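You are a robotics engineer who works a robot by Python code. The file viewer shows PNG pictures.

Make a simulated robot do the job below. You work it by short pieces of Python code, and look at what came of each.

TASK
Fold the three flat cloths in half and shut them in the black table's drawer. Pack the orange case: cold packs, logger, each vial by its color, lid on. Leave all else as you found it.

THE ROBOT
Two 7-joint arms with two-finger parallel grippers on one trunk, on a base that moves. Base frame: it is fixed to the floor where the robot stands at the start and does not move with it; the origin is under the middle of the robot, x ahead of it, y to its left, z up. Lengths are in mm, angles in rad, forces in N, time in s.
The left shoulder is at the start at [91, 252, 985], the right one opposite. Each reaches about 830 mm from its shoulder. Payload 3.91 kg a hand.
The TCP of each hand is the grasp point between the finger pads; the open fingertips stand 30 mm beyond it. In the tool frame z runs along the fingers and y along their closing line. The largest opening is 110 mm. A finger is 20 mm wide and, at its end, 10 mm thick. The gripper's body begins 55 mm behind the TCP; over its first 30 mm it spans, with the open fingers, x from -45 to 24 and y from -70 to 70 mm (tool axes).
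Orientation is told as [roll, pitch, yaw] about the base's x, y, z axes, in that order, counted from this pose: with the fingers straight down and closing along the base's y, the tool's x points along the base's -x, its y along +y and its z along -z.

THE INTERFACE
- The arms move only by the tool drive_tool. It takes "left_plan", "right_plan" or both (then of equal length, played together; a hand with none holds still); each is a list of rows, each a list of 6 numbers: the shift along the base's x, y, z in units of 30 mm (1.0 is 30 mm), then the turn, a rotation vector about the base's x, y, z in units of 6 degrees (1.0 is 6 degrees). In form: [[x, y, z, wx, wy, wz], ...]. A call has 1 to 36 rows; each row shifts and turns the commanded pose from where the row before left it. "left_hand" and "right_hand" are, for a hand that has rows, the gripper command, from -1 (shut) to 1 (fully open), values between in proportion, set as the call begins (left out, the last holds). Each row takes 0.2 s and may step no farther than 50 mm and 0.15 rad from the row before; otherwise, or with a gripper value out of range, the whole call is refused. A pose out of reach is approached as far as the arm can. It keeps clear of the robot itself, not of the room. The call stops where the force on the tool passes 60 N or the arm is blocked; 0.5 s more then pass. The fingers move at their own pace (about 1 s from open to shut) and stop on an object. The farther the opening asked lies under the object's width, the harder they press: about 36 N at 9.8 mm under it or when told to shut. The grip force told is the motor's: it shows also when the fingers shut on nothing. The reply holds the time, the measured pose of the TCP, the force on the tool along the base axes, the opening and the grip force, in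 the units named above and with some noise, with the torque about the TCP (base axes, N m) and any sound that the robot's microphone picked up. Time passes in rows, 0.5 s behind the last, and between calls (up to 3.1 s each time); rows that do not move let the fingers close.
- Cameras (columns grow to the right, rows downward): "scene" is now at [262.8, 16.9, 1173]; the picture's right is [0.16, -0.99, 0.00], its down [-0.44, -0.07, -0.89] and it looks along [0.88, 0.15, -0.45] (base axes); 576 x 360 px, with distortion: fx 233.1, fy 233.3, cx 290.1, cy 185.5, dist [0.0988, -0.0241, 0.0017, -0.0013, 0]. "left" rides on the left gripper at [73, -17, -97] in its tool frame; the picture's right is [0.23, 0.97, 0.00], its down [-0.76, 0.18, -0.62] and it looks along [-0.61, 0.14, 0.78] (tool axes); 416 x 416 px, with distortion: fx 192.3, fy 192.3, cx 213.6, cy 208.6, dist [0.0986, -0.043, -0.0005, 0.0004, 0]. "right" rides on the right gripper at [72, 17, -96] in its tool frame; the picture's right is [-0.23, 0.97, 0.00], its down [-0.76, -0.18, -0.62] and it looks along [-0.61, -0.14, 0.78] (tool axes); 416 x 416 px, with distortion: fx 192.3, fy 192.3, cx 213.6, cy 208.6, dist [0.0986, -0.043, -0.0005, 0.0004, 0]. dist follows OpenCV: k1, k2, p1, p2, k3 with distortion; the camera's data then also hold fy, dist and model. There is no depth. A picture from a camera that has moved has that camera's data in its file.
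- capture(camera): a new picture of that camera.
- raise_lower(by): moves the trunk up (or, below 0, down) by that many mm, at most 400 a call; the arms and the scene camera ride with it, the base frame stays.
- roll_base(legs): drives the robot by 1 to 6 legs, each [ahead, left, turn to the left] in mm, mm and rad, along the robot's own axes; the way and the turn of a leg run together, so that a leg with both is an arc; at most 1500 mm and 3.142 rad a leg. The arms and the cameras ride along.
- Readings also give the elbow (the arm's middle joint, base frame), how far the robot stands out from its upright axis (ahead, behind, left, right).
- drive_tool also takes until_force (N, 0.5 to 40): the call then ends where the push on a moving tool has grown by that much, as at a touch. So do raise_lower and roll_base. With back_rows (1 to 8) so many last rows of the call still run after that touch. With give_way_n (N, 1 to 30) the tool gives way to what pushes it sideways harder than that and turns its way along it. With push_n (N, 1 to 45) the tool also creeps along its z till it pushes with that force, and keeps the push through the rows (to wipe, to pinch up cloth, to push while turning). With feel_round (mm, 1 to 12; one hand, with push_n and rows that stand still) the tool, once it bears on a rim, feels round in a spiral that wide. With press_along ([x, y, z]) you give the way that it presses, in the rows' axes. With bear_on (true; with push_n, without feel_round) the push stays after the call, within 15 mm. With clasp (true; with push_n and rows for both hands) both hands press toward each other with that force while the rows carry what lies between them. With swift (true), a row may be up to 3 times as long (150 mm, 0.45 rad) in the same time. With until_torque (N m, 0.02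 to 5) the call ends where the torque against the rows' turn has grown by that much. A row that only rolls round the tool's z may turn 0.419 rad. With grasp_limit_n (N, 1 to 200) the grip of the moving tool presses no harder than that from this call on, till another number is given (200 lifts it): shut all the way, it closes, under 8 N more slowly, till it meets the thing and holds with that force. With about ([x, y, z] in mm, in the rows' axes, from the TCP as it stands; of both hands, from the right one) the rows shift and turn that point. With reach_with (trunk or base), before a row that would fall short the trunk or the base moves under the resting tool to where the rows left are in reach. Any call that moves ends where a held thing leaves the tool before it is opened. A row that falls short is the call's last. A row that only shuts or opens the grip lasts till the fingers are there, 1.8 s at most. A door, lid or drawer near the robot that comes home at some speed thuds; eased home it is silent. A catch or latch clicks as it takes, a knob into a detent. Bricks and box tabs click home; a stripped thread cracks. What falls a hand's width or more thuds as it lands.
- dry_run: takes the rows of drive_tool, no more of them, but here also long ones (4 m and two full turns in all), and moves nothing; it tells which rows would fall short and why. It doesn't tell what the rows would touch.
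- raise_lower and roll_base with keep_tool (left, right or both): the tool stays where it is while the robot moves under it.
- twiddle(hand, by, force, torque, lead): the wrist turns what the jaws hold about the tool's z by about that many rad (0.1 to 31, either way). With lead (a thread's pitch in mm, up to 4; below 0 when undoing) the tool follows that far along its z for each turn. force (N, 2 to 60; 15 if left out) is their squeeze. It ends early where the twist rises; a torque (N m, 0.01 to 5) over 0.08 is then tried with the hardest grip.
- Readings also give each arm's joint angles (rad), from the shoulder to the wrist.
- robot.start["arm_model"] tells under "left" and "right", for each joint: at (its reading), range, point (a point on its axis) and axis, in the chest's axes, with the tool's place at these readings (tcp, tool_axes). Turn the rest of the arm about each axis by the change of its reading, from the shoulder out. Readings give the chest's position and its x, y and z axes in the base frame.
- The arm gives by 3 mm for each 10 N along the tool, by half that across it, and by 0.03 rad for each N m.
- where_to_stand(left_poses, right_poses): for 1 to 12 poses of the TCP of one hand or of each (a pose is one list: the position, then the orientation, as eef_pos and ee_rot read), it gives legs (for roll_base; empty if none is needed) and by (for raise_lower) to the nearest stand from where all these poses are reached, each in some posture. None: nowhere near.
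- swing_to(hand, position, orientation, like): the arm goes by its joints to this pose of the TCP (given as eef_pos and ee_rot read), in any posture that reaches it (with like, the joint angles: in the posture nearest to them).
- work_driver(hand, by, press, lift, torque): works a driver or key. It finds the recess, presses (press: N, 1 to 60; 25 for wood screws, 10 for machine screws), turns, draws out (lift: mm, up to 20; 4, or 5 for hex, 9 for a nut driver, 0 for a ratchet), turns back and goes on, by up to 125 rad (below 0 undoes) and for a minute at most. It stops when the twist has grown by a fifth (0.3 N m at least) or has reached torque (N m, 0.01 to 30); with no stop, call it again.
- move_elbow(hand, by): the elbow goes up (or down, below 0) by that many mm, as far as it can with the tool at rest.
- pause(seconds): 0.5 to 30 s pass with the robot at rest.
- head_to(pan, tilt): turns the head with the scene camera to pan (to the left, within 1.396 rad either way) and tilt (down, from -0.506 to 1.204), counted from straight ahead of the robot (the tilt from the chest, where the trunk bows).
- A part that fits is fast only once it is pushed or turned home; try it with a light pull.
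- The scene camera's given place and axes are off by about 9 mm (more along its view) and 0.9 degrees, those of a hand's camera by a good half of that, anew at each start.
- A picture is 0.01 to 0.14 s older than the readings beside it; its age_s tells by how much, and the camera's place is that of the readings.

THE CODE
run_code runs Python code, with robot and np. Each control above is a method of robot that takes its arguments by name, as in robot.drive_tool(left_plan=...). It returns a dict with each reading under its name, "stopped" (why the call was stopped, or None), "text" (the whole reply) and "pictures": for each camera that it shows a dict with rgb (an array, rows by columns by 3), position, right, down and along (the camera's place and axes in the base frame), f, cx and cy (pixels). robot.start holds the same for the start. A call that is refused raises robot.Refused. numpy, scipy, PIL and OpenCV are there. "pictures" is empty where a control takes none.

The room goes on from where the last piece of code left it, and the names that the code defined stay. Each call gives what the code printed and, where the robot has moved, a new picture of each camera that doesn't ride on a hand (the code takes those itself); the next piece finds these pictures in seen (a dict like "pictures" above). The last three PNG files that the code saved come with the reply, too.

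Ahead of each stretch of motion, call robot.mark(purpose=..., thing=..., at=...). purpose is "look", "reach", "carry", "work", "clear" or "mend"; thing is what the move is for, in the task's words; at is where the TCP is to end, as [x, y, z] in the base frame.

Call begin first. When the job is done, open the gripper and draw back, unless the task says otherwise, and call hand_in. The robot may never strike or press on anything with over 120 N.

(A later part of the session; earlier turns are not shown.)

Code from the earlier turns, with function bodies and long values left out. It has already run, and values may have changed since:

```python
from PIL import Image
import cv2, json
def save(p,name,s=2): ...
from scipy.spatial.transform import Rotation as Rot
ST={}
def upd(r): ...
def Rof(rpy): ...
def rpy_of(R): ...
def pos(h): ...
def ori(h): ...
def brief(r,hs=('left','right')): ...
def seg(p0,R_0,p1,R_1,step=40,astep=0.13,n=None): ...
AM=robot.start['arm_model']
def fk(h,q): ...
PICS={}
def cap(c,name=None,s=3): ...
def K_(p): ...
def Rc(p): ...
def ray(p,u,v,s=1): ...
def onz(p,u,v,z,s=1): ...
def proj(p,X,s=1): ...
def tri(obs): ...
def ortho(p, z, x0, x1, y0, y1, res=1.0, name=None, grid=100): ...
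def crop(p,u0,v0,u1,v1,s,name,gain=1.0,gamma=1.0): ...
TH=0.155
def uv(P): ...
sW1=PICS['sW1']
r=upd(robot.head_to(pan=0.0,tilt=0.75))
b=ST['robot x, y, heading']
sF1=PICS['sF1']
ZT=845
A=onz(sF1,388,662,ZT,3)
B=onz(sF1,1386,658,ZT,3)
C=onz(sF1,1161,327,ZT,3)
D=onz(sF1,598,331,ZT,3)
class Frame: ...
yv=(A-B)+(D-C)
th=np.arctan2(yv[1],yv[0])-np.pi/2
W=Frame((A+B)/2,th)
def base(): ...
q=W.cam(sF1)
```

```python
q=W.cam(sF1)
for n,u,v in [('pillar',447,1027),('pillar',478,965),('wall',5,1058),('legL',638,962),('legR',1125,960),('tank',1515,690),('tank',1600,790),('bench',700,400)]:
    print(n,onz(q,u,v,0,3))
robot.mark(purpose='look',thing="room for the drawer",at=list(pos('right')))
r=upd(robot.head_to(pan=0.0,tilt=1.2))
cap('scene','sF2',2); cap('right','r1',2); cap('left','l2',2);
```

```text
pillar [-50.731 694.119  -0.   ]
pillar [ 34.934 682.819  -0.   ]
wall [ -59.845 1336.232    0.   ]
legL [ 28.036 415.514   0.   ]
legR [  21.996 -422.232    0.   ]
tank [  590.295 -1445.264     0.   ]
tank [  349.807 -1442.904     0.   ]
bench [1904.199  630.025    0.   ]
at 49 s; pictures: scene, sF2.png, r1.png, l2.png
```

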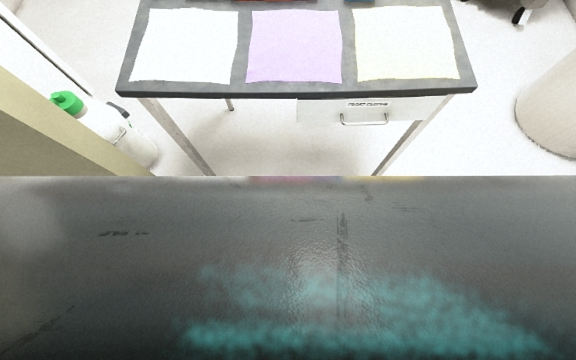

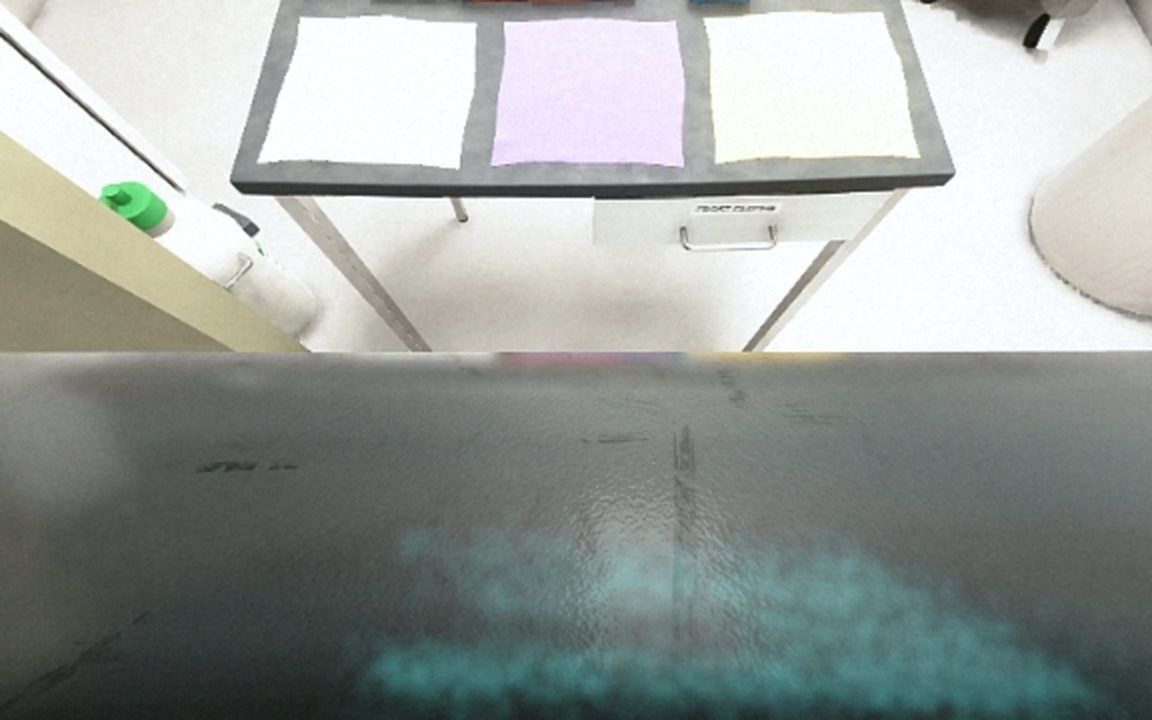

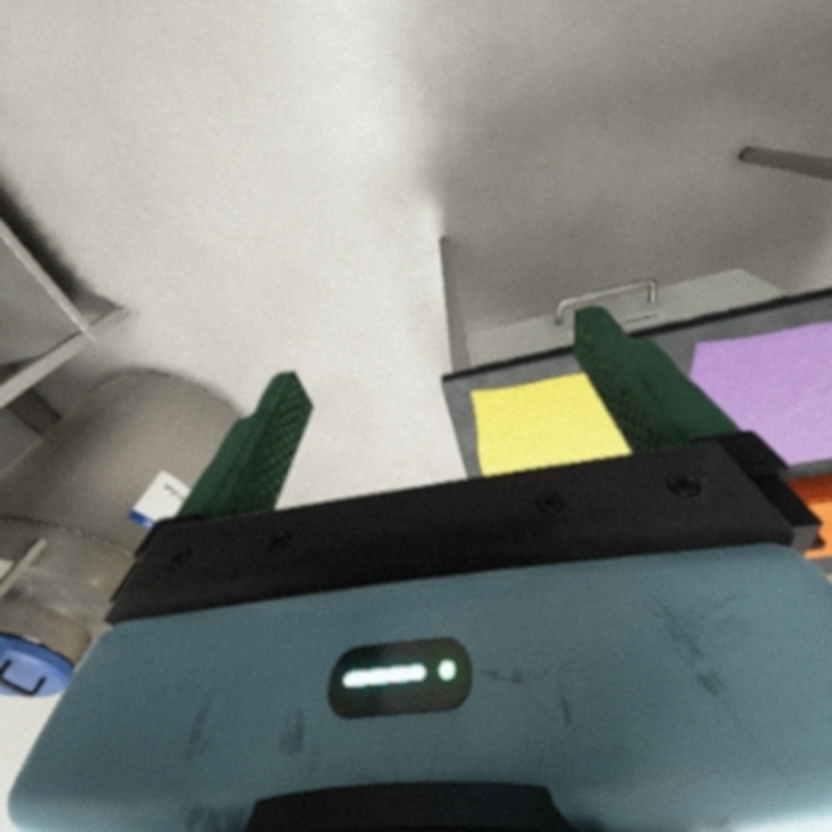

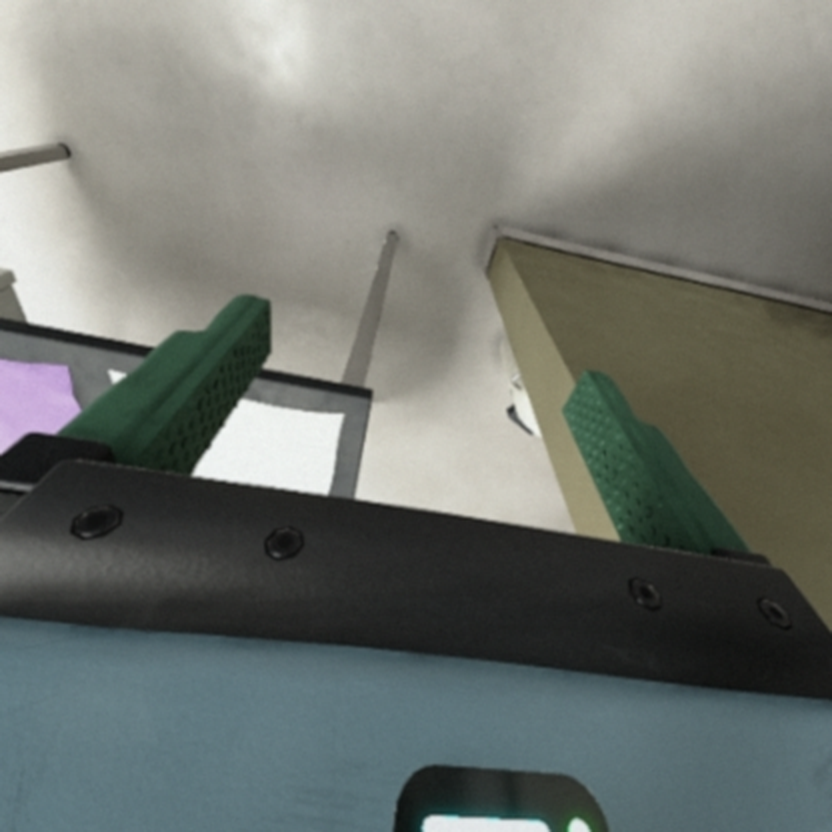

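```python
r1=W.cam(PICS['r1']); l2=W.cam(PICS['l2']); q=W.cam(sF1); q2=W.cam(PICS['sF2'])
crop(PICS['r1'],210,115,400,205,8,'c2')
def c1(u,v): return (q,280+(u+.5)/8-.5,205+(v+.5)/8-.5,1)
print('footL',tri([c1(480,268),(r1,652,302,2)]))
print('footR',tri([c1(823,268),(r1,559,322,2)]))
print('frontBL',tri([c1(140,318),(r1,741,268,2)]))
print('table B',tri([(q,1386,658,3),(r1,443,380,2)]))
print('table A',tri([(q,388,662,3),(l2,372,398,2)]))
print('yellow',tri([(q,1331,638,3),(r1,471,391,2)]))
print('purple',tri([(q,1012,635,3),(r1,696,343,2),(l2,68,366,2)]))
print('white',tri([(q,435,639,3),(l2,343,414,2)]))
```

```text
footL (array([ -11.849, -132.005,  765.745]), [0.1, 0.1])
footR (array([ -14.897, -255.954,  770.129]), [0.5, 0.5])
frontBL (array([-13.335,  -6.173, 732.758]), [1.9, 1.9])
table B (array([ -20.268, -428.425,  867.017]), [0.1, 0.1])
table A (array([  9.336, 460.188, 828.52 ]), [5.1, 5.1])
yellow (array([   4.643, -395.546,  866.029]), [1.4, 1.4])
purple (array([129.804, -63.473, 704.264]), [91.3, 40.6, 65.8])
white (array([ 34.546, 427.528, 834.476]), [2.2, 2.2])
at 49 s; pictures: c2.png
```

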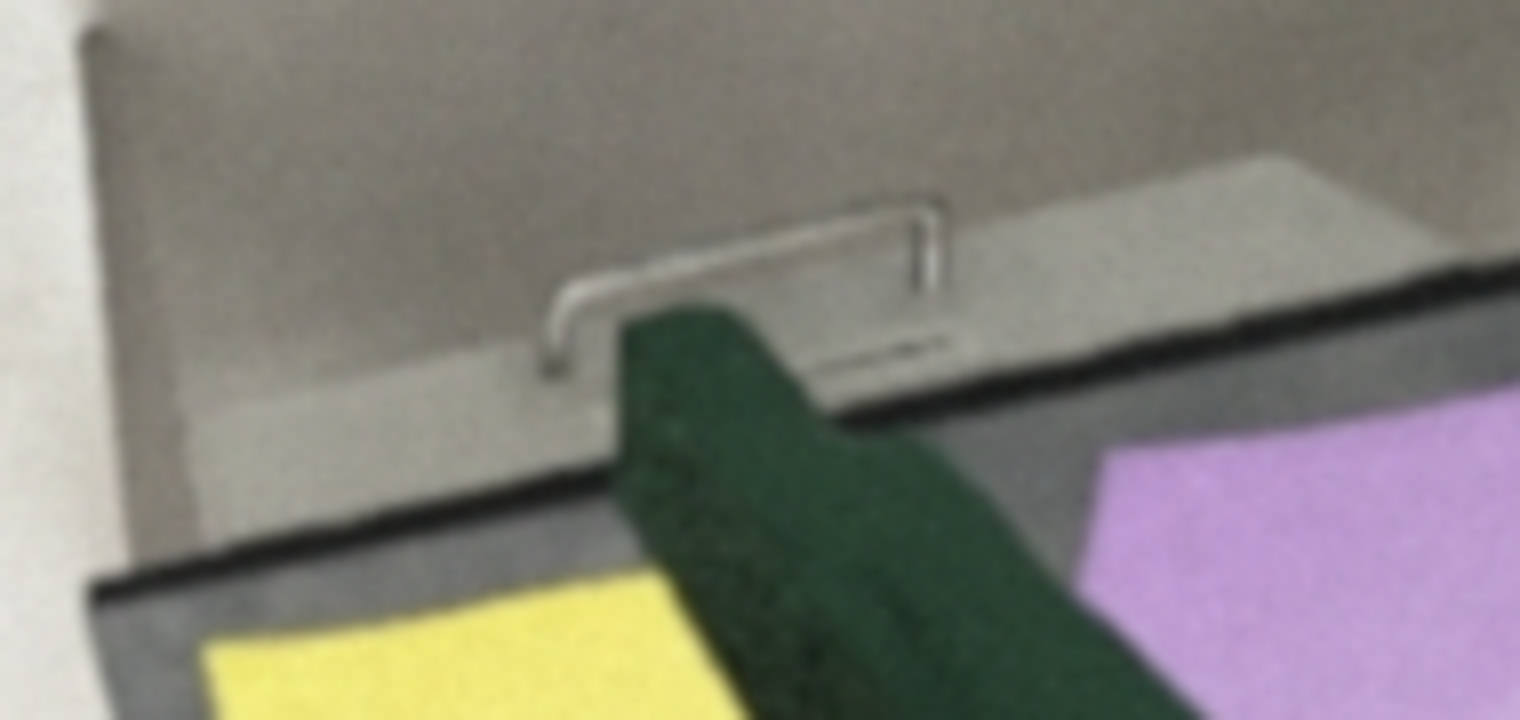

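```python
from scipy.spatial.transform import Slerp
def P(h): return W.toW(pos(h))
def O(h): return W.R.T@ori(h)
def Rzx(z,x):
    z=np.array(z,float); z/=np.linalg.norm(z); x=np.array(x,float); x=x-z*(x@z); x/=np.linalg.norm(x)
    return np.c_[x,np.cross(z,x),z]
def Rp(h,t=0):
    t=np.radians(t); return Rzx([np.sin(t),0,-np.cos(t)],[0,1 if h=='left' else -1,0])
def rows_from(poses):
    rows=[]
    for (p0,Ra),(p1,Rb) in zip(poses[:-1],poses[1:]):
        d=W.R@(np.array(p1,float)-p0); w=W.R@Rot.from_matrix(Rb@Ra.T).as_rotvec()
        rows.append([float(x) for x in np.r_[d/30,w/np.radians(6)]])
    return rows
def dense(h,wps,rnd=40,start=None):
    # waypoints (p,R or None) -> dense polyline with rounded corners
    p0,Ra=start if start else (P(h),O(h))
    ps=[np.array(p0,float)]; Rs=[Ra]
    for w in wps:
        ps.append(np.array(w[0],float)); Rs.append(Rs[-1] if len(w)<2 or w[1] is None else w[1])
    sl=Slerp(np.arange(len(ps)),Rot.from_matrix(np.array(Rs))); ps=np.array(ps)
    t=np.linspace(0,len(ps)-1,(len(ps)-1)*200+1)
    X=np.c_[[np.interp(t,np.arange(len(ps)),ps[:,i]) for i in range(3)]].T
    for k in range(1,len(ps)-1):
        la=np.linalg.norm(ps[k]-ps[k-1]); lb=np.linalg.norm(ps[k+1]-ps[k])
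        if min(la,lb)<1 or rnd<=0: continue
        rr=min(rnd,la*0.45,lb*0.45); i0=k*200-int(200*rr/la); i1=k*200+int(200*rr/lb)
        a,b=X[i0].copy(),X[i1].copy()
        s=np.r_[np.linspace(0,.5,k*200-i0,endpoint=False),np.linspace(.5,1,i1-k*200+1)][:,None]
        X[i0:i1+1]=(1-s)**2*a+2*s*(1-s)*ps[k]+s**2*b
    return X,sl(t)
def cost(X,Rs,step,astep):
    d=np.linalg.norm(np.diff(X,axis=0),axis=1)/step; a=(Rs[1:]*Rs[:-1].inv()).magnitude()/astep
    return np.maximum(d,a)+1e-9
def plan(wl=None,wr=None,step=40,astep=0.13,rnd=40,n=None,sl=None,sr=None):
    D={}
    if wl: D['left']=dense('left',wl,rnd,sl)
    if wr: D['right']=dense('right',wr,rnd,sr)
    cs={h:cost(*D[h],step,astep) for h in D}
    if len(D)==2 and len(wl)==len(wr):
        m=np.maximum(cs['left'],cs['right']); cs={h:m for h in D}
    N=n or int(np.ceil(max(c.sum() for c in cs.values())))
    out={}
    for h in D:
        cum=np.r_[0,np.cumsum(cs[h])]; idx=np.interp(np.linspace(0,cum[-1],N+1),cum,np.arange(len(cum))).round().astype(int)
        out[h+'_plan']=rows_from([(D[h][0][i],D[h][1][int(i)].as_matrix()) for i in idx])
    return out
def show(r,hs=('left','right')):
    print('t',r.get('time_s'),'stopped:',r.get('stopped'),'base',base()[0].round(0),round(float(base()[1]),3))
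    for h in hs:
        R=O(h); print(' ',h,P(h).round(1),'z',R[:,2].round(3),'x',R[:,0].round(3),'F',(np.array(ST[h+'_contact_force'])@W.R).round(1),'T',(np.array(ST[h+'_torque'])@W.R).round(2),'w',ST[h+'_width'],'g',ST[h+'_gripper_force'],'elb',W.toW(ST[h+'_elbow']).round(0))
    known=('time_s','left_','right_','trunk travel','robot x','stands out','chest ','head pan')
    for l in r['text'].split('\n'):
        if not l.startswith(known): print('  >',l)
def dry(pl): 
    t=robot.dry_run(**pl)['text']; return t
def go(pl,check=True,quiet=False,**kw):
    if check:
        t=dry(pl)
        if 'short' in t and 'no row' not in t.lower(): print('DRY:',t); raise RuntimeError('dry run falls short')
    r=upd(robot.drive_tool(**pl,**kw))
    if not quiet: show(r,[h for h in('left','right') if h+'_plan' in pl])
    return r
def mark(purpose,thing,at): robot.mark(purpose=purpose,thing=thing,at=[float(x) for x in W.toB(at)])
print(P('left'),P('right'))
pl=plan(wr=[([-170,-200,830],Rp('right',58)),([-55,-200,755],None),([-355,-200,755],None)]); print(len(pl['right_plan']),dry(pl))
for z in (650,780,900,1000):
    Rh=Rzx([0,1,-0.3],[-1,0,-1]) if 0 else Rzx([0,1,-0.5],[0,-1,-1])
    a=plan(wr=[([-250,-20,z],Rh)],step=80,astep=0.2)['right_plan']
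    b=rows_from([(np.array([-250-25*i,-20,z]),Rh) for i in range(16)])
    print(z,len(a),dry({'right_plan':a+b}))
```

```text
[-215.529  481.672 1130.2  ] [-224.527 -401.748 1200.2  ]
24 right hand would fall short: row 14, 15, 16, 17, 18, 19, 20, 21, 22, 23, 24 (row 14: joint 1, 2 at its end (1 is at the shoulder); short by 6.0 mm and 0.017 rad; another posture of the arm reaches the last pose; with reach_with the robot looks for a place from which the rows are in reach)
650 10 right hand would fall short: row 8, 9, 10, 11, 12, 13, 14, 15, 16, 17, 18, 19, 20, 21, 22, 23, 24, 25 (row 8: joint 1, 2 at its end (1 is at the shoulder); short by 23.0 mm and 0.07 rad; no clear posture reaches the last pose from here; it does with the base -71.0 mm ahead and 71.0 to the left and the trunk moved by -150.0; with reach_with the robot looks for a place from which the rows are in reach)
780 10 right hand would fall short: row 8, 10, 11, 12, 13, 14, 15, 16, 17, 18, 19, 20, 21, 22, 23, 24, 25 (row 8: joint 1 at its end (1 is at the shoulder); short by 5.0 mm and 0.017 rad; no clear posture reaches the last pose from here; it does with the base -71.0 mm ahead and 71.0 to the left; with reach_with the robot looks for a place from which the rows are in reach)
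900 10 right hand would fall short: row 16, 17, 18, 19, 20, 21, 22, 23, 24, 25 (row 16: joint 1, 2, 4 at its end (1 is at the shoulder); short by 6.0 mm and 0.0 rad; the last pose is in reach with the trunk moved by -400.0 mm; with reach_with the robot looks for a place from which the rows are in reach)
1000 10 right hand would fall short: row 13, 14, 15, 16, 17, 18, 19, 20, 21, 22, 23, 24, 25 (row 13: joint 4 at its end (1 is at the shoulder); short by 7.0 mm and 0.0 rad; the last pose is in reach with the trunk moved by -350.0 mm; with reach_with the robot looks for a place from which the rows are in reach)
at 49 s; pictures: scene
```

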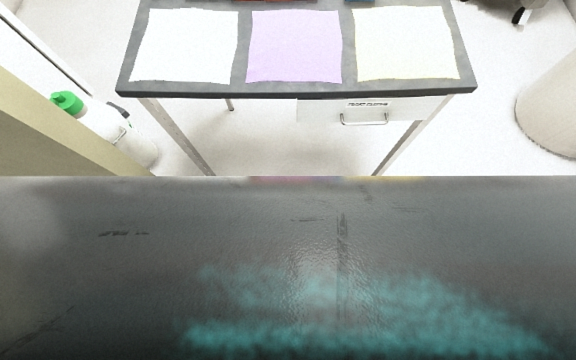

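```python
from scipy.optimize import least_squares
def rv2m(a,t):
    K=np.array([[0,-a[2],a[1]],[a[2],0,-a[0]],[-a[1],a[0],0]]); return np.eye(3)+np.sin(t)*K+(1-np.cos(t))*K@K
MD={}
for h in AM:
    m=AM[h]; ax=np.array(m['axis']); ax/=np.linalg.norm(ax,axis=1)[:,None]
    U,_,Vt=np.linalg.svd(np.array(m['tool_axes']).T)
    MD[h]=(ax,np.array(m['point']),np.array(m['at']),np.array(m['tcp']),U@Vt,np.array(m['range']))
def fkc(h,q):
    ax,pt,at,tcp,Rt,_=MD[h]; R=np.eye(3); t=np.zeros(3); ps=[]; As=[]
    for i in range(7):
        ps.append(R@pt[i]+t); As.append(R@ax[i])
        Ri=rv2m(ax[i],q[i]-at[i]); t=t+R@(pt[i]-Ri@pt[i]); R=R@Ri
    return R@tcp+t,R@Rt,np.array(ps),np.array(As)
def chestW(bx,by,hd,cz):
    s=(cz-997)/194.8; x=74.7+(31.4-74.7)*s; pit=0.6378+(0.3774-0.6378)*s
    Rz=Rot.from_euler('z',hd).as_matrix()
    return np.array([bx,by,cz])+Rz@[x,0,0], Rz@Rot.from_euler('y',pit).as_matrix()
def chestNow(): return W.toW(ST['chest position']), W.R.T@np.array(ST['chest axes']).T
def ik(h,p,R,ch,q0,it=60,center=0.05):
    c,C=ch; pt=C.T@(np.array(p,float)-c); Rt=C.T@R; q=np.array(q0,float); rg=MD[h][5]; mid=rg.mean(1); half=(rg[:,1]-rg[:,0])/2
    for k in range(it):
        x,Rr,ps,As=fkc(h,q); e=np.r_[(pt-x)/300,Rot.from_matrix(Rt@Rr.T).as_rotvec()]
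        J=np.vstack([np.cross(As,x-ps).T/300,As.T])
        Ji=J.T@np.linalg.inv(J@J.T+1e-3*np.eye(6))
        g=-((q-mid)/half)**7/half*center*8*(k<it-8)
        dq=Ji@e+(np.eye(7)-Ji@J)@g
        m=np.abs(dq).max(); dq*=min(1,0.3/max(m,1e-9)); q=np.clip(q+dq,rg[:,0]+.01,rg[:,1]-.01)
    x,Rr,ps,As=fkc(h,q)
    err=np.linalg.norm(pt-x)+300*np.linalg.norm(Rot.from_matrix(Rt@Rr.T).as_rotvec())
    return q,err,np.minimum(q-rg[:,0],rg[:,1]-q).min(),c+C@ps[3]
rng=np.random.default_rng(0)
def iks(h,p,R,ch,n=25):
    out=[]; rg=MD[h][5]
    for i in range(n):
        s=ik(h,p,R,ch,rng.uniform(rg[:,0],rg[:,1]),it=70)
        if s[1]<2 and not any(np.abs(s[0]-o[0]).max()<0.7 for o in out): out.append(s)
    return sorted(out,key=lambda s:-s[2])
ch=chestNow()
for nm,p,R in [('pre',[-170,-200,830],Rp('right',58)),('grasp',[-55,-200,755],Rp('right',58)),('pulled',[-355,-200,755],Rp('right',58))]:
    print(nm)
    for s in iks('right',p,R,ch)[:6]: print('  ',s[0].round(2),round(s[2],2),s[3].round(0))
ch=chestW(-450,-250,0,1192)
for nm,p,R in [('pinch',[160,-375,875],Rp('right',0)),('lift',[160,-375,1030],Rp('right',0)),('lay',[-180,-285,765],Rp('right',25))]:
    print(nm)
    for s in iks('right',p,R,ch)[:6]: print('  ',s[0].round(2),round(s[2],2),s[3].round(0))
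```

```text
pre
   [ 0.06  0.11 -0.18  2.23 -0.17 -0.91 -1.32] 0.29 [-626. -260.  860.]
   [ 0.97  0.94 -1.43  2.23 -0.32 -1.26  0.01] 0.29 [-428. -484. 1004.]
   [ 0.18  0.47 -0.44  2.23  2.85  1.    2.31] 0.01 [-584. -370.  883.]
grasp
   [ 1.36  0.71 -1.83  1.69 -0.24 -1.    0.33] 0.73 [-332. -429. 1028.]
pulled
   [-0.53  0.22 -0.24  2.25  2.37  0.43  2.42] 0.27 [-790. -295.  961.]
   [-0.58 -0.07 -0.07  2.25 -0.09 -0.28 -1.58] 0.27 [-804. -202.  968.]
   [-0.3   0.68 -0.64  2.25 -1.01 -0.86 -0.17] 0.27 [-703. -424.  958.]
   [ 0.3   0.95 -1.36  2.25 -0.96 -1.3   0.15] 0.27 [-564. -484.  967.]
   [-0.58 -0.29  0.06  2.25 -2.6   0.34  0.8 ] 0.11 [-793. -135.  975.]
   [2.87 2.44 2.47 2.25 2.13 0.89 2.99] 0.01 [-695. -430.  958.]
pinch
   [ 1.8   0.27 -1.7   1.03  1.53 -1.35 -0.8 ] 0.65 [ -76. -563. 1132.]
   [ 1.77  0.27 -1.64  1.03 -1.66  1.38  2.34] 0.62 [ -77. -563. 1125.]
   [ 1.26 -0.09 -0.3   1.03  0.19 -1.89 -1.25] 0.11 [-127. -464.  995.]
   [ 1.25 -0.38  0.26  1.03  2.68  1.85  1.56] 0.02 [-143. -385. 1006.]
lift
   [ 2.09  0.3  -1.72  1.11  1.74 -1.54 -0.78] 0.47 [ -76. -574. 1226.]
   [ 2.08  0.31 -1.7   1.11 -1.42  1.54  2.37] 0.46 [ -76. -574. 1224.]
lay
   [ 1.44  0.22 -2.08  2.15  0.44 -1.64  0.58] 0.36 [-119. -549. 1010.]
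   [ 0.05  0.   -0.8   2.15 -0.51 -1.57 -0.92] 0.36 [-486. -482.  862.]
   [-0.06 -0.12 -0.7   2.15  2.55  1.47  2.06] 0.28 [-519. -443.  878.]
   [ 1.67  0.06 -2.29  2.15 -2.57  1.49 -2.3 ] 0.28 [ -85. -500. 1073.]
at 49 s; pictures: none, as the robot has not moved
```

```python
ch=chestNow()
def swingpath(h,q1):
    q0=np.array(ST[h+'_joint angles']); c,C=chestNow()
    for s in np.linspace(0,1,9):
        x,R,ps,_=fkc(h,q0+(q1-q0)*s); print('   ',(c+C@x).round(0),(C@R)[:,2].round(2),'elb',(c+C@ps[3]).round(0))
qR=ik('right',[-170,-200,830],Rp('right',58),ch,[0.97,0.94,-1.43,2.23,-0.32,-1.26,0.01])[0]; print(qR); swingpath('right',qR)
for s in iks('left',[-200,280,1080],Rp('left',0),ch)[:6]: print('  ',s[0].round(2),round(s[2],2),s[3].round(0))
```

```text
[ 0.896  0.935 -1.346  2.228 -0.326 -1.246 -0.039]
    [-225. -402. 1199.] [ 0.  0. -1.] elb [-513. -509. 1365.]
    [-223. -473. 1130.] [ 0.03 -0.13 -0.99] elb [-525. -536. 1318.]
    [-226. -519. 1056.] [ 0.05 -0.25 -0.97] elb [-531. -554. 1268.]
    [-225. -535.  983.] [ 0.09 -0.35 -0.93] elb [-530. -563. 1215.]
    [-216. -520.  918.] [ 0.18 -0.42 -0.89] elb [-522. -563. 1162.]
    [-199. -476.  865.] [ 0.32 -0.43 -0.84] elb [-508. -554. 1112.]
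    [-180. -404.  830.] [ 0.51 -0.38 -0.78] elb [-489. -537. 1067.]
    [-166. -309.  818.] [ 0.7  -0.23 -0.68] elb [-465. -513. 1028.]
    [-170. -200.  830.] [ 0.85 -0.   -0.53] elb [-438. -482.  996.]
   [-0.4   2.21  0.91  2.16  1.95 -1.35 -0.54] 0.36 [-378.  526. 1326.]
   [ 2.29  1.04 -1.68  2.16  1.81 -1.63 -0.45] 0.36 [-359.  544. 1246.]
   [-0.31  2.26  0.79  2.16 -1.14  1.28  2.57] 0.31 [-383.  516. 1347.]
   [ 2.24  1.04 -1.63  2.16 -1.34  1.65  2.7 ] 0.3 [-357.  544. 1239.]
at 49 s; pictures: none, as the robot has not moved
```

```python
def swing(h,p,R,like):
    r=upd(robot.swing_to(hand=h,position=[float(x) for x in W.toB(p)],orientation=[float(x) for x in rpy_of(W.R@R)],like=[float(x) for x in like])); show(r,[h]); print(ST[h+'_joint angles']); return r
mark('reach',"black table's drawer handle",[-170,-200,830])
r=upd(robot.head_to(pan=-0.2,tilt=0.85))
swing('right',[-170,-200,830],Rp('right',58),qR)
cap('right','r2',3); cap('scene','sF3');
qL=ik('left',[-200,280,1080],Rp('left',0),chestNow(),[2.29,1.04,-1.68,2.16,1.81,-1.63,-0.45])[0]; swingpath('left',qL)
```

```text
t 54.9 stopped: None base [-596.   25.] -0.002
  right [-170.  -199.5  830.2] z [ 0.85   0.    -0.527] x [ 0. -1.  0.] F [ 0.7 -0.4 -0.5] T [0.03 0.   0.06] w 110.0 g 0.1 elb [-444. -480.  989.]
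[0.852, 0.927, -1.295, 2.229, -0.335, -1.239, -0.068]
    [-216.  482. 1130.] [-0.01  0.01 -1.  ] elb [-507.  578. 1316.]
    [-233.  493. 1109.] [ 0.01 -0.09 -1.  ] elb [-531.  593. 1279.]
    [-238.  483. 1084.] [ 0.02 -0.19 -0.98] elb [-536.  603. 1238.]
    [-233.  454. 1063.] [ 0.01 -0.27 -0.96] elb [-523.  606. 1201.]
    [-222.  414. 1052.] [-0.01 -0.32 -0.95] elb [-495.  603. 1176.]
    [-211.  370. 1051.] [-0.04 -0.32 -0.95] elb [-457.  595. 1167.]
    [-204.  328. 1057.] [-0.05 -0.26 -0.96] elb [-418.  582. 1176.]
    [-201.  297. 1067.] [-0.04 -0.15 -0.99] elb [-383.  564. 1204.]
    [-200.  280. 1080.] [-0.  0. -1.] elb [-359.  543. 1247.]
at 55 s; pictures: scene, r2.png, sF3.png
```

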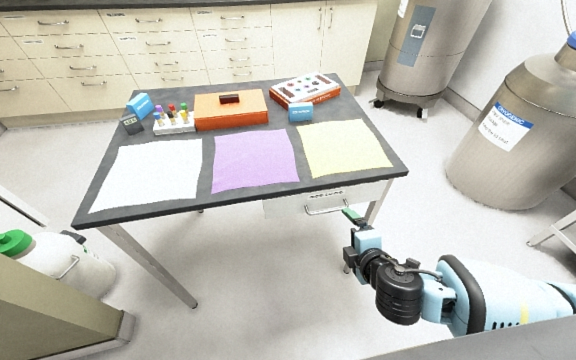

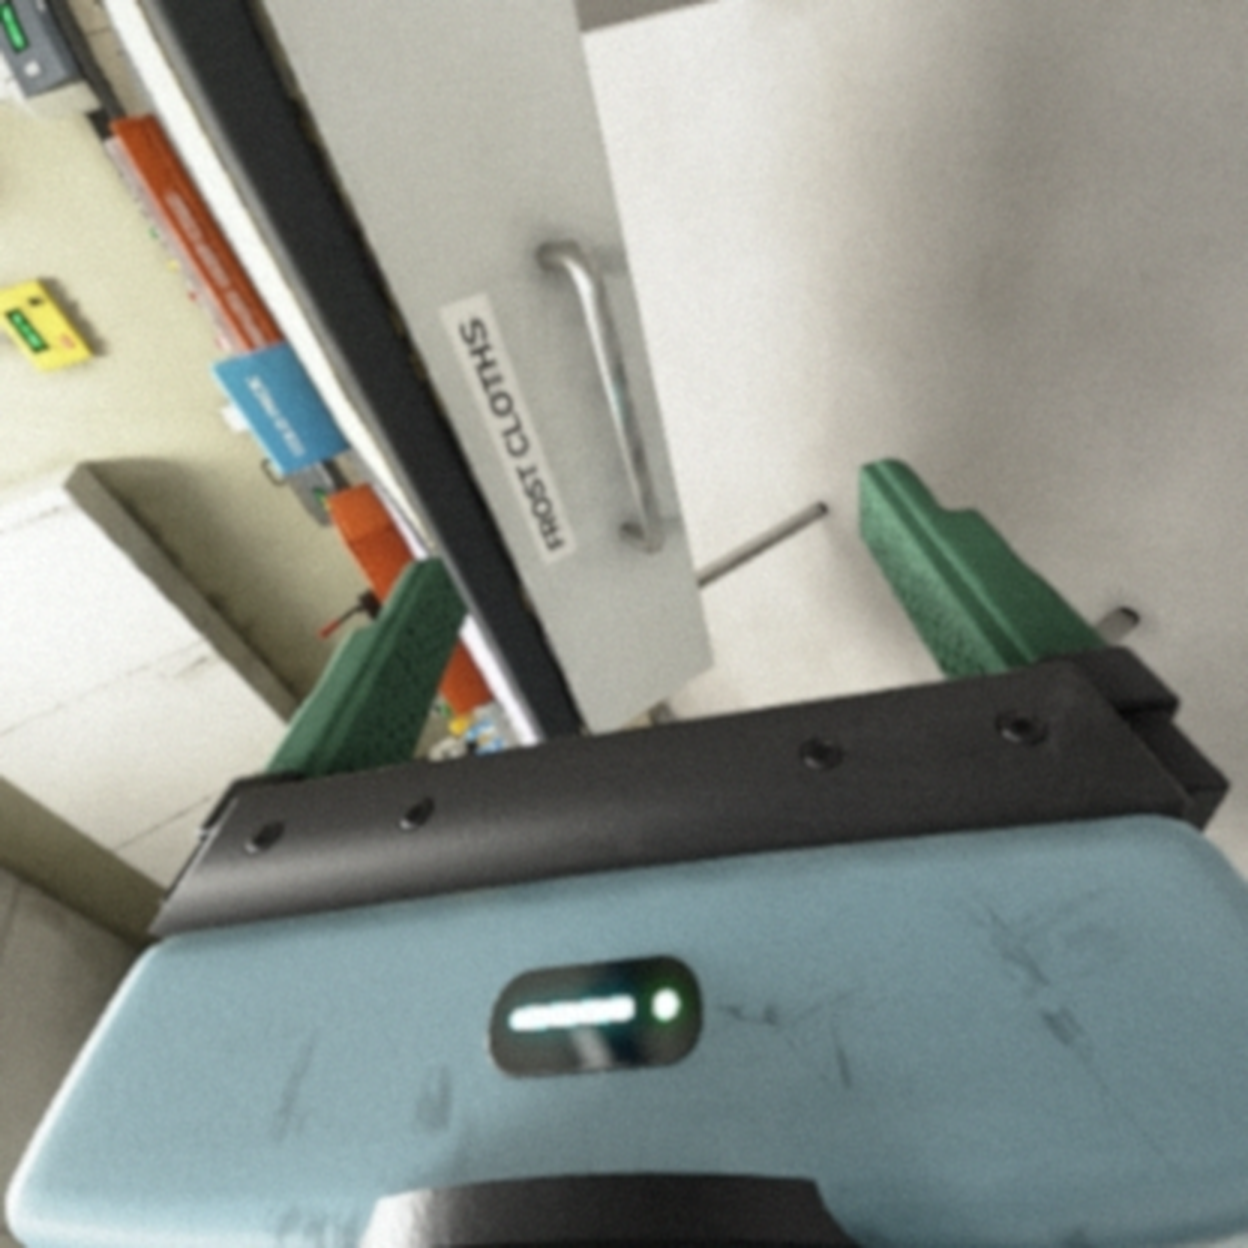

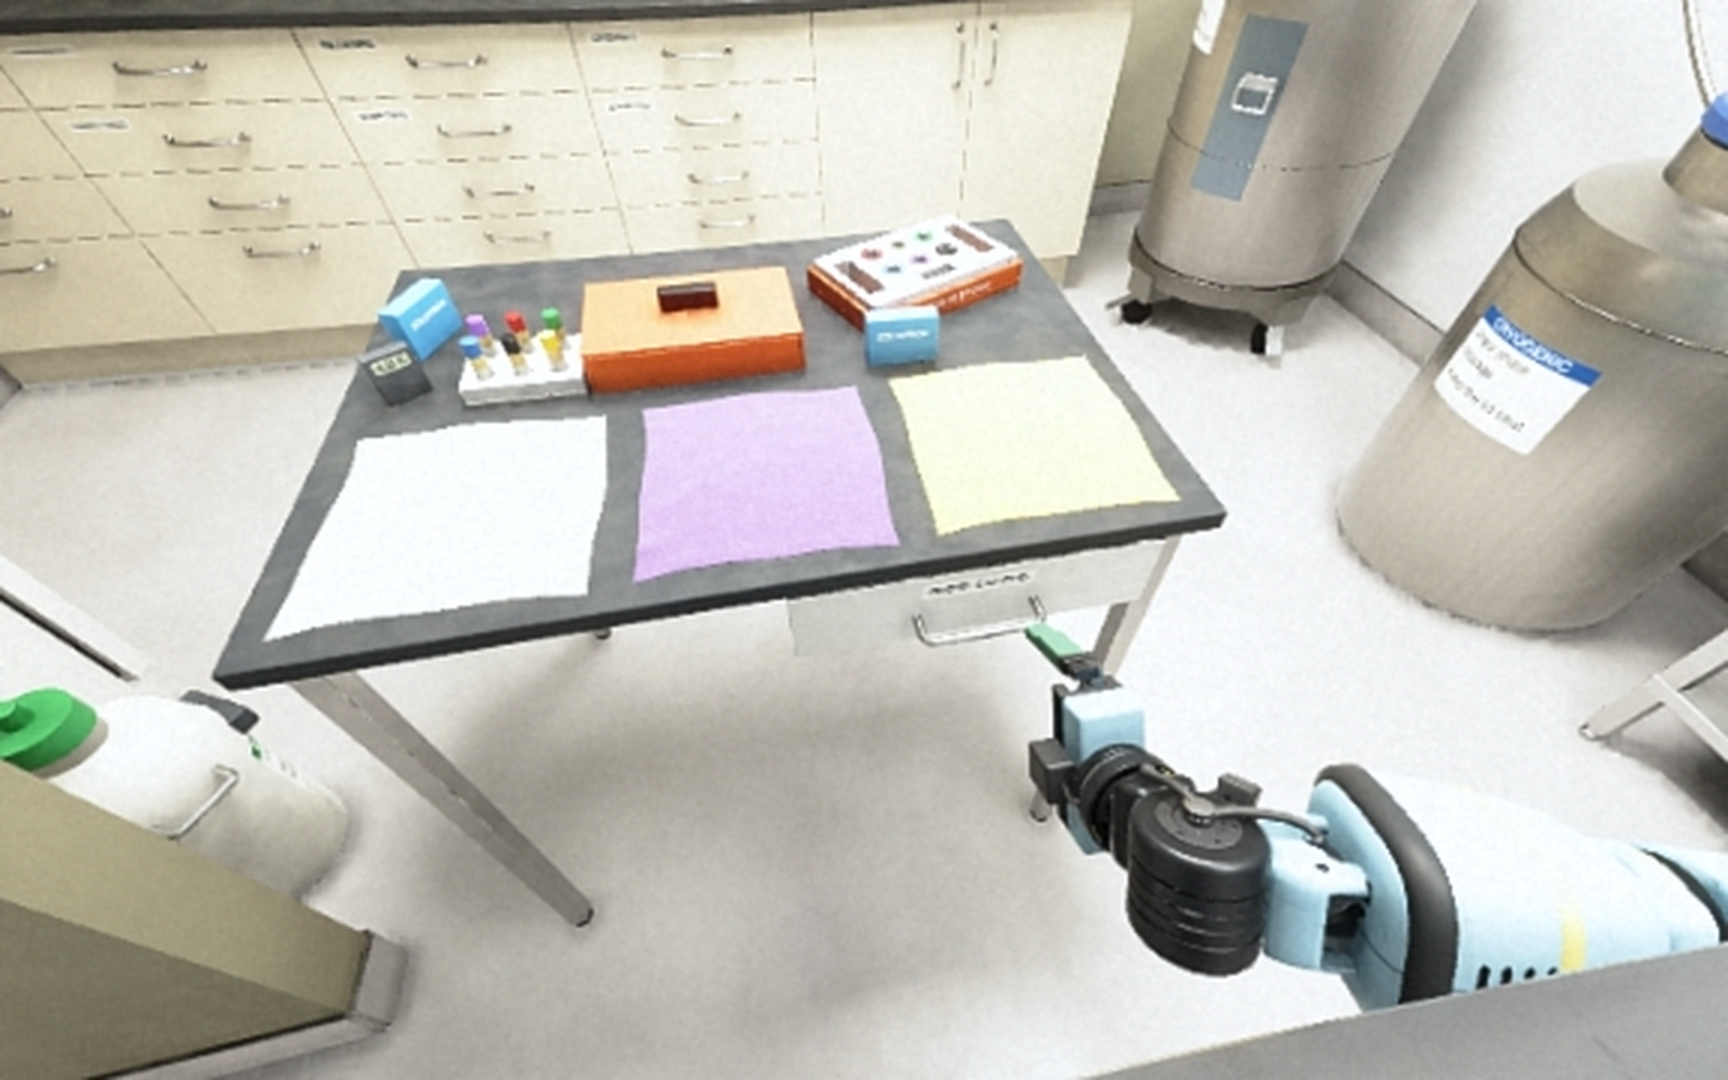

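```python
r2=W.cam(PICS['r2'])
def cc(u,v): return (r1,210+(u+.5)/8-.5,115+(v+.5)/8-.5,1)
print('footL',tri([cc(930,292),(r2,632,533,3)]))
print('footR',tri([cc(553,368),(r2,553,256,3)]))
print('frontBL',tri([cc(1275,153),(r2,713,664,3)]))
print('barL',tri([cc(925,210),(r2,650,540,3)]))
print('barR',tri([cc(568,292),(r2,585,283,3)]))
def overlay(p,pts,name,s=3,box=None,lines=None,col=(255,0,0),rad=3):
    im=np.array(Image.fromarray(p['rgb']).resize((p['rgb'].shape[1]*s,p['rgb'].shape[0]*s),Image.BICUBIC))
    if pts is not None and len(pts):
        for u,v in proj(p,pts,s): cv2.circle(im,(int(round(u*8)),int(round(v*8))),rad*8,col,1,cv2.LINE_AA,3)
    for L in lines or []:
        L=np.array(L,float); L=np.vstack([np.linspace(a,b,12) for a,b in zip(L[:-1],L[1:])])
        U=proj(p,L,s); U=U[U[:,0]>-5000]
        if len(U)>1: cv2.polylines(im,[(U*8).round().astype(np.int32)],False,col,1,cv2.LINE_AA,3)
    if box: im=im[box[1]*s:box[3]*s,box[0]*s:box[2]*s]
    Image.fromarray(im).save(name+'.png')
def fing(h,w=None):
    w=ST[h+'_width'] if w is None else w; L=[]
    for sg in(1,-1):
        y0,y1=sg*w/2,sg*(w/2+10)
        L.append([[10,y0,30],[-10,y0,30],[-10,y1,30],[10,y1,30],[10,y0,30],[10,y0,-30]])
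    return [P(h)+np.array(l)@O(h).T for l in L]
overlay(r2,None,'c1',6,(90,130,340,260),fing('right'))
overlay(W.cam(PICS['sF3']),None,'c2',8,(290,180,410,290),fing('right'))
```

```text
footL (array([  -6.222, -124.086,  755.281]), [2.8, 2.8])
footR (array([  -8.823, -250.62 ,  756.825]), [3.7, 3.7])
frontBL (array([-13.07 ,  -7.25 , 726.798]), [0.7, 0.7])
barL (array([ -39.734, -134.087,  761.714]), [1.2, 1.2])
barR (array([ -38.59 , -244.435,  760.116]), [5.2, 5.2])
at 55 s; pictures: c1.png, c2.png
```

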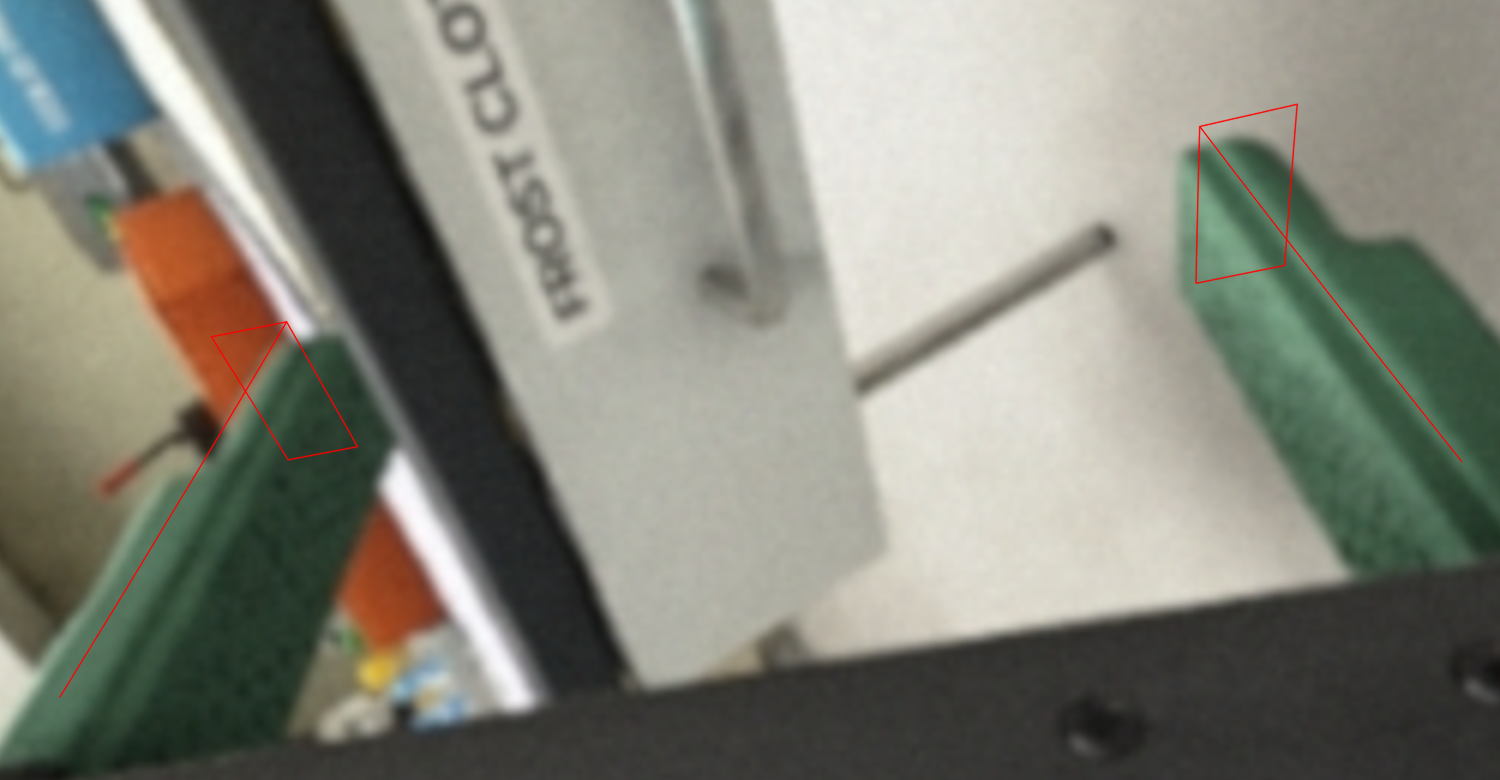

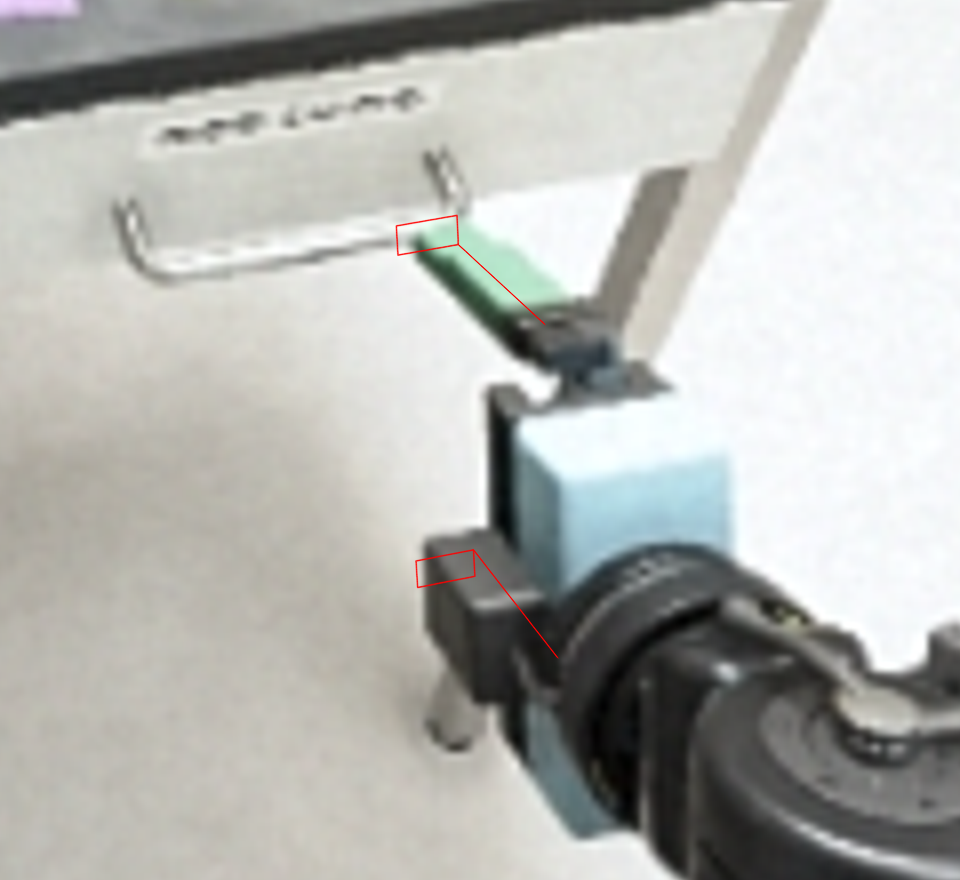

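```python
def gv(w): return float(np.clip(w/55-1,-1,1))
Rh=Rp('right',64); Bar=np.array([-42,-189,758.]); G=Bar-15*Rh[:,2]
mark('reach',"black table's drawer handle",G)
go(plan(wr=[(G-35*Rh[:,2],Rh)],step=25),check=False,right_hand=gv(38))
r3=W.cam(cap('right','r3',3))
overlay(r3,[Bar,Bar+[0,55,0],Bar-[0,55,0]],'c1',3,None,fing('right'))
```

```text
t 56.1 stopped: None base [-596.   26.] -0.002
  right [ -86.4 -189.3  780.4] z [ 0.897  0.    -0.442] x [-0.002 -1.    -0.004] F [ 0.6 -0.3 -0.6] T [ 0.02 -0.03  0.03] w 38.0 g 0.1 elb [-417. -437.  957.]
  > right joints allow a turn about the tool's z of: [3.84, -3.84]
at 56 s; pictures: scene, r3.png, c1.png
```

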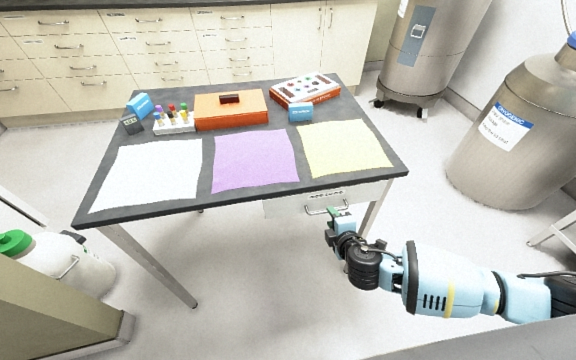

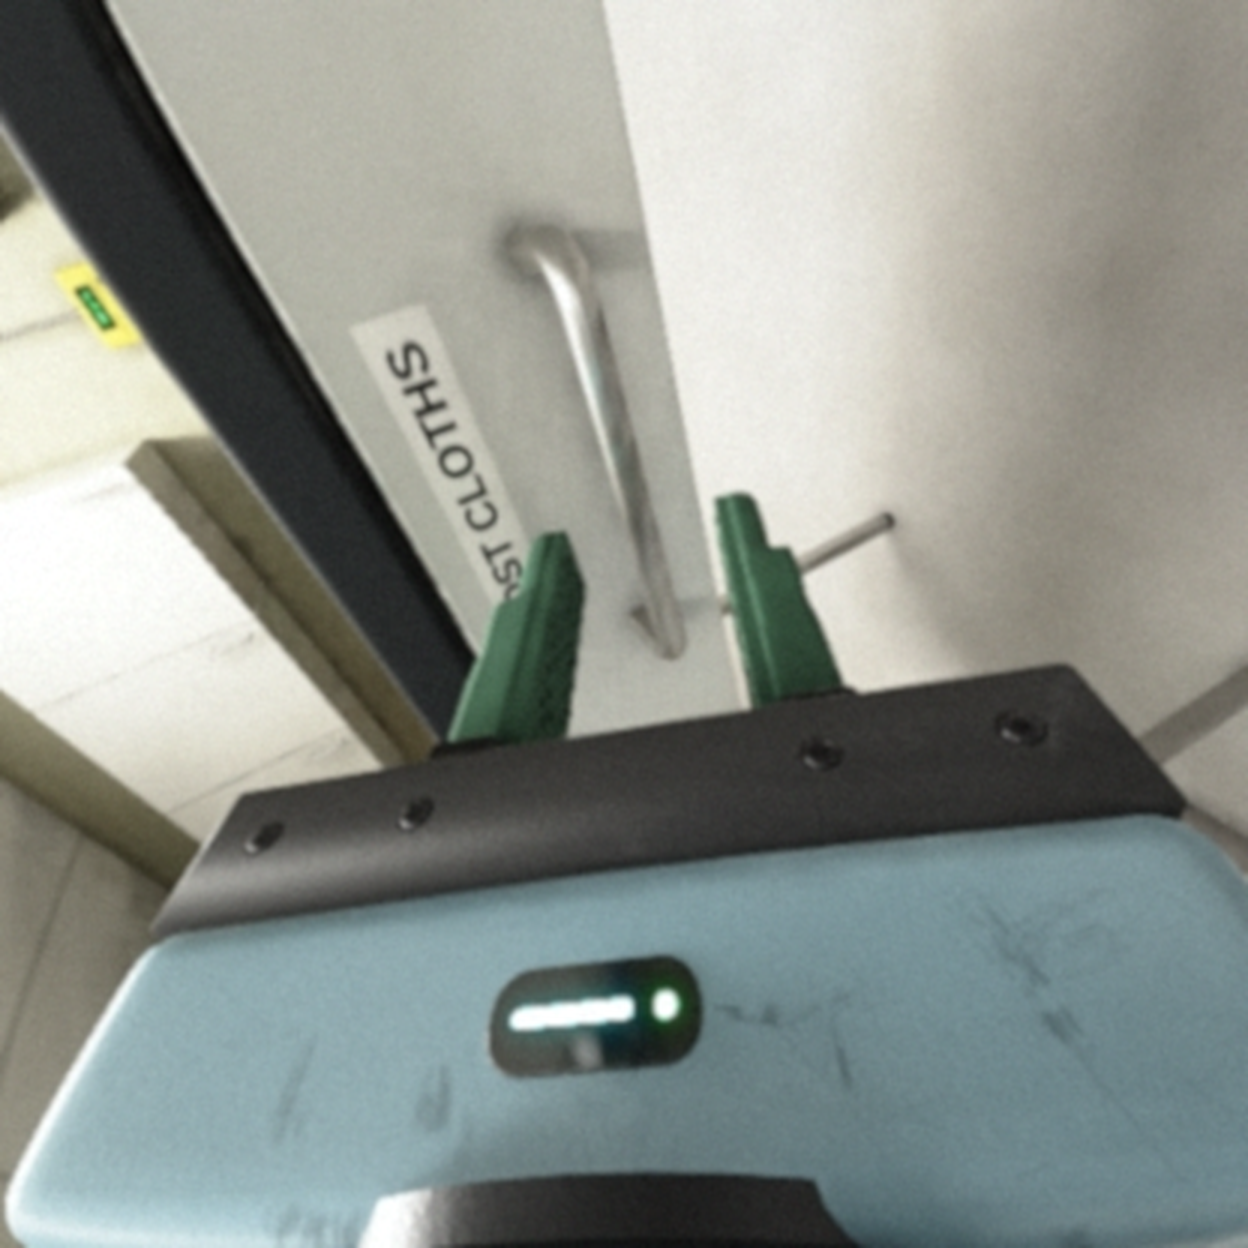

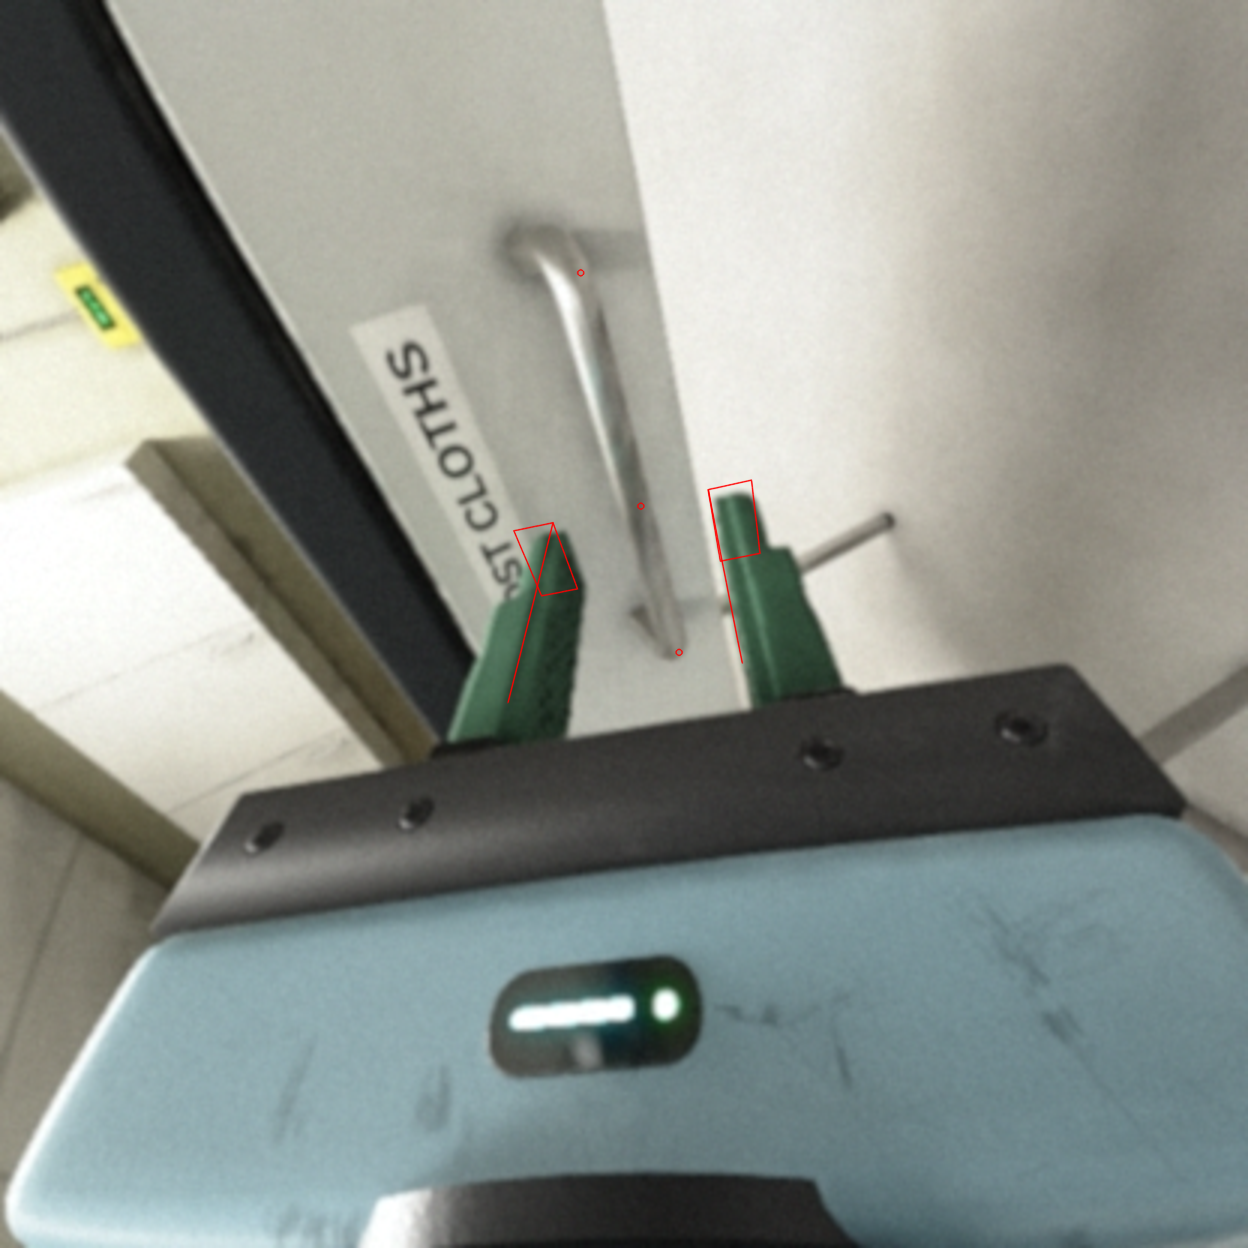

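```python
G2=G-4*Rh[:,1]; print(G2)
r=go(plan(wr=[(G2,Rh)],step=12),check=False,until_force=6)
r=go({'right_plan':[[0]*6]},check=False,right_hand=-1)
mark('work',"black table's drawer",P('right')+[-200,0,0])
pl=plan(wr=[(P('right')+[-200,0,0],None)],step=18); print(dry(pl))
if ST['right_width']>5:
    r=go(pl,check=False,give_way_n=10)
    cap('scene','sF4');
```

```text
[ -53.728 -189.     768.171]
t 57.9 stopped: None base [-596.   25.] -0.002
  right [ -54.  -189.4  767.2] z [ 0.9   -0.004 -0.437] x [-0.002 -1.     0.007] F [ 0.5 -0.4 -0.5] T [ 0.02 -0.03  0.07] w 38.0 g 0.0 elb [-399. -421.  955.]
  > right joints allow a turn about the tool's z of: [3.665, -3.84]
t 58.7 stopped: None base [-596.   25.] -0.002
  right [ -53.9 -189.5  767.6] z [ 0.9   -0.005 -0.436] x [-0.002 -1.     0.009] F [ 1.1 -1.   0.5] T [ 0.01 -0.04  0.1 ] w 9.6 g 36.0 elb [-399. -421.  955.]
  > right joints allow a turn about the tool's z of: [3.665, -3.84]
every row is in reach
t 61.5 stopped: None base [-596.   26.] -0.002
  right [-252.8 -188.   767.5] z [ 0.901 -0.004 -0.434] x [ 0.    -1.     0.009] F [ 3.5  3.5 -0.6] T [-0.07 -0.16  0.07] w 9.6 g 36.1 elb [-509. -466.  951.]
  > right joints allow a turn about the tool's z of: [4.363, -3.665]
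at 62 s; pictures: scene, sF4.png
```

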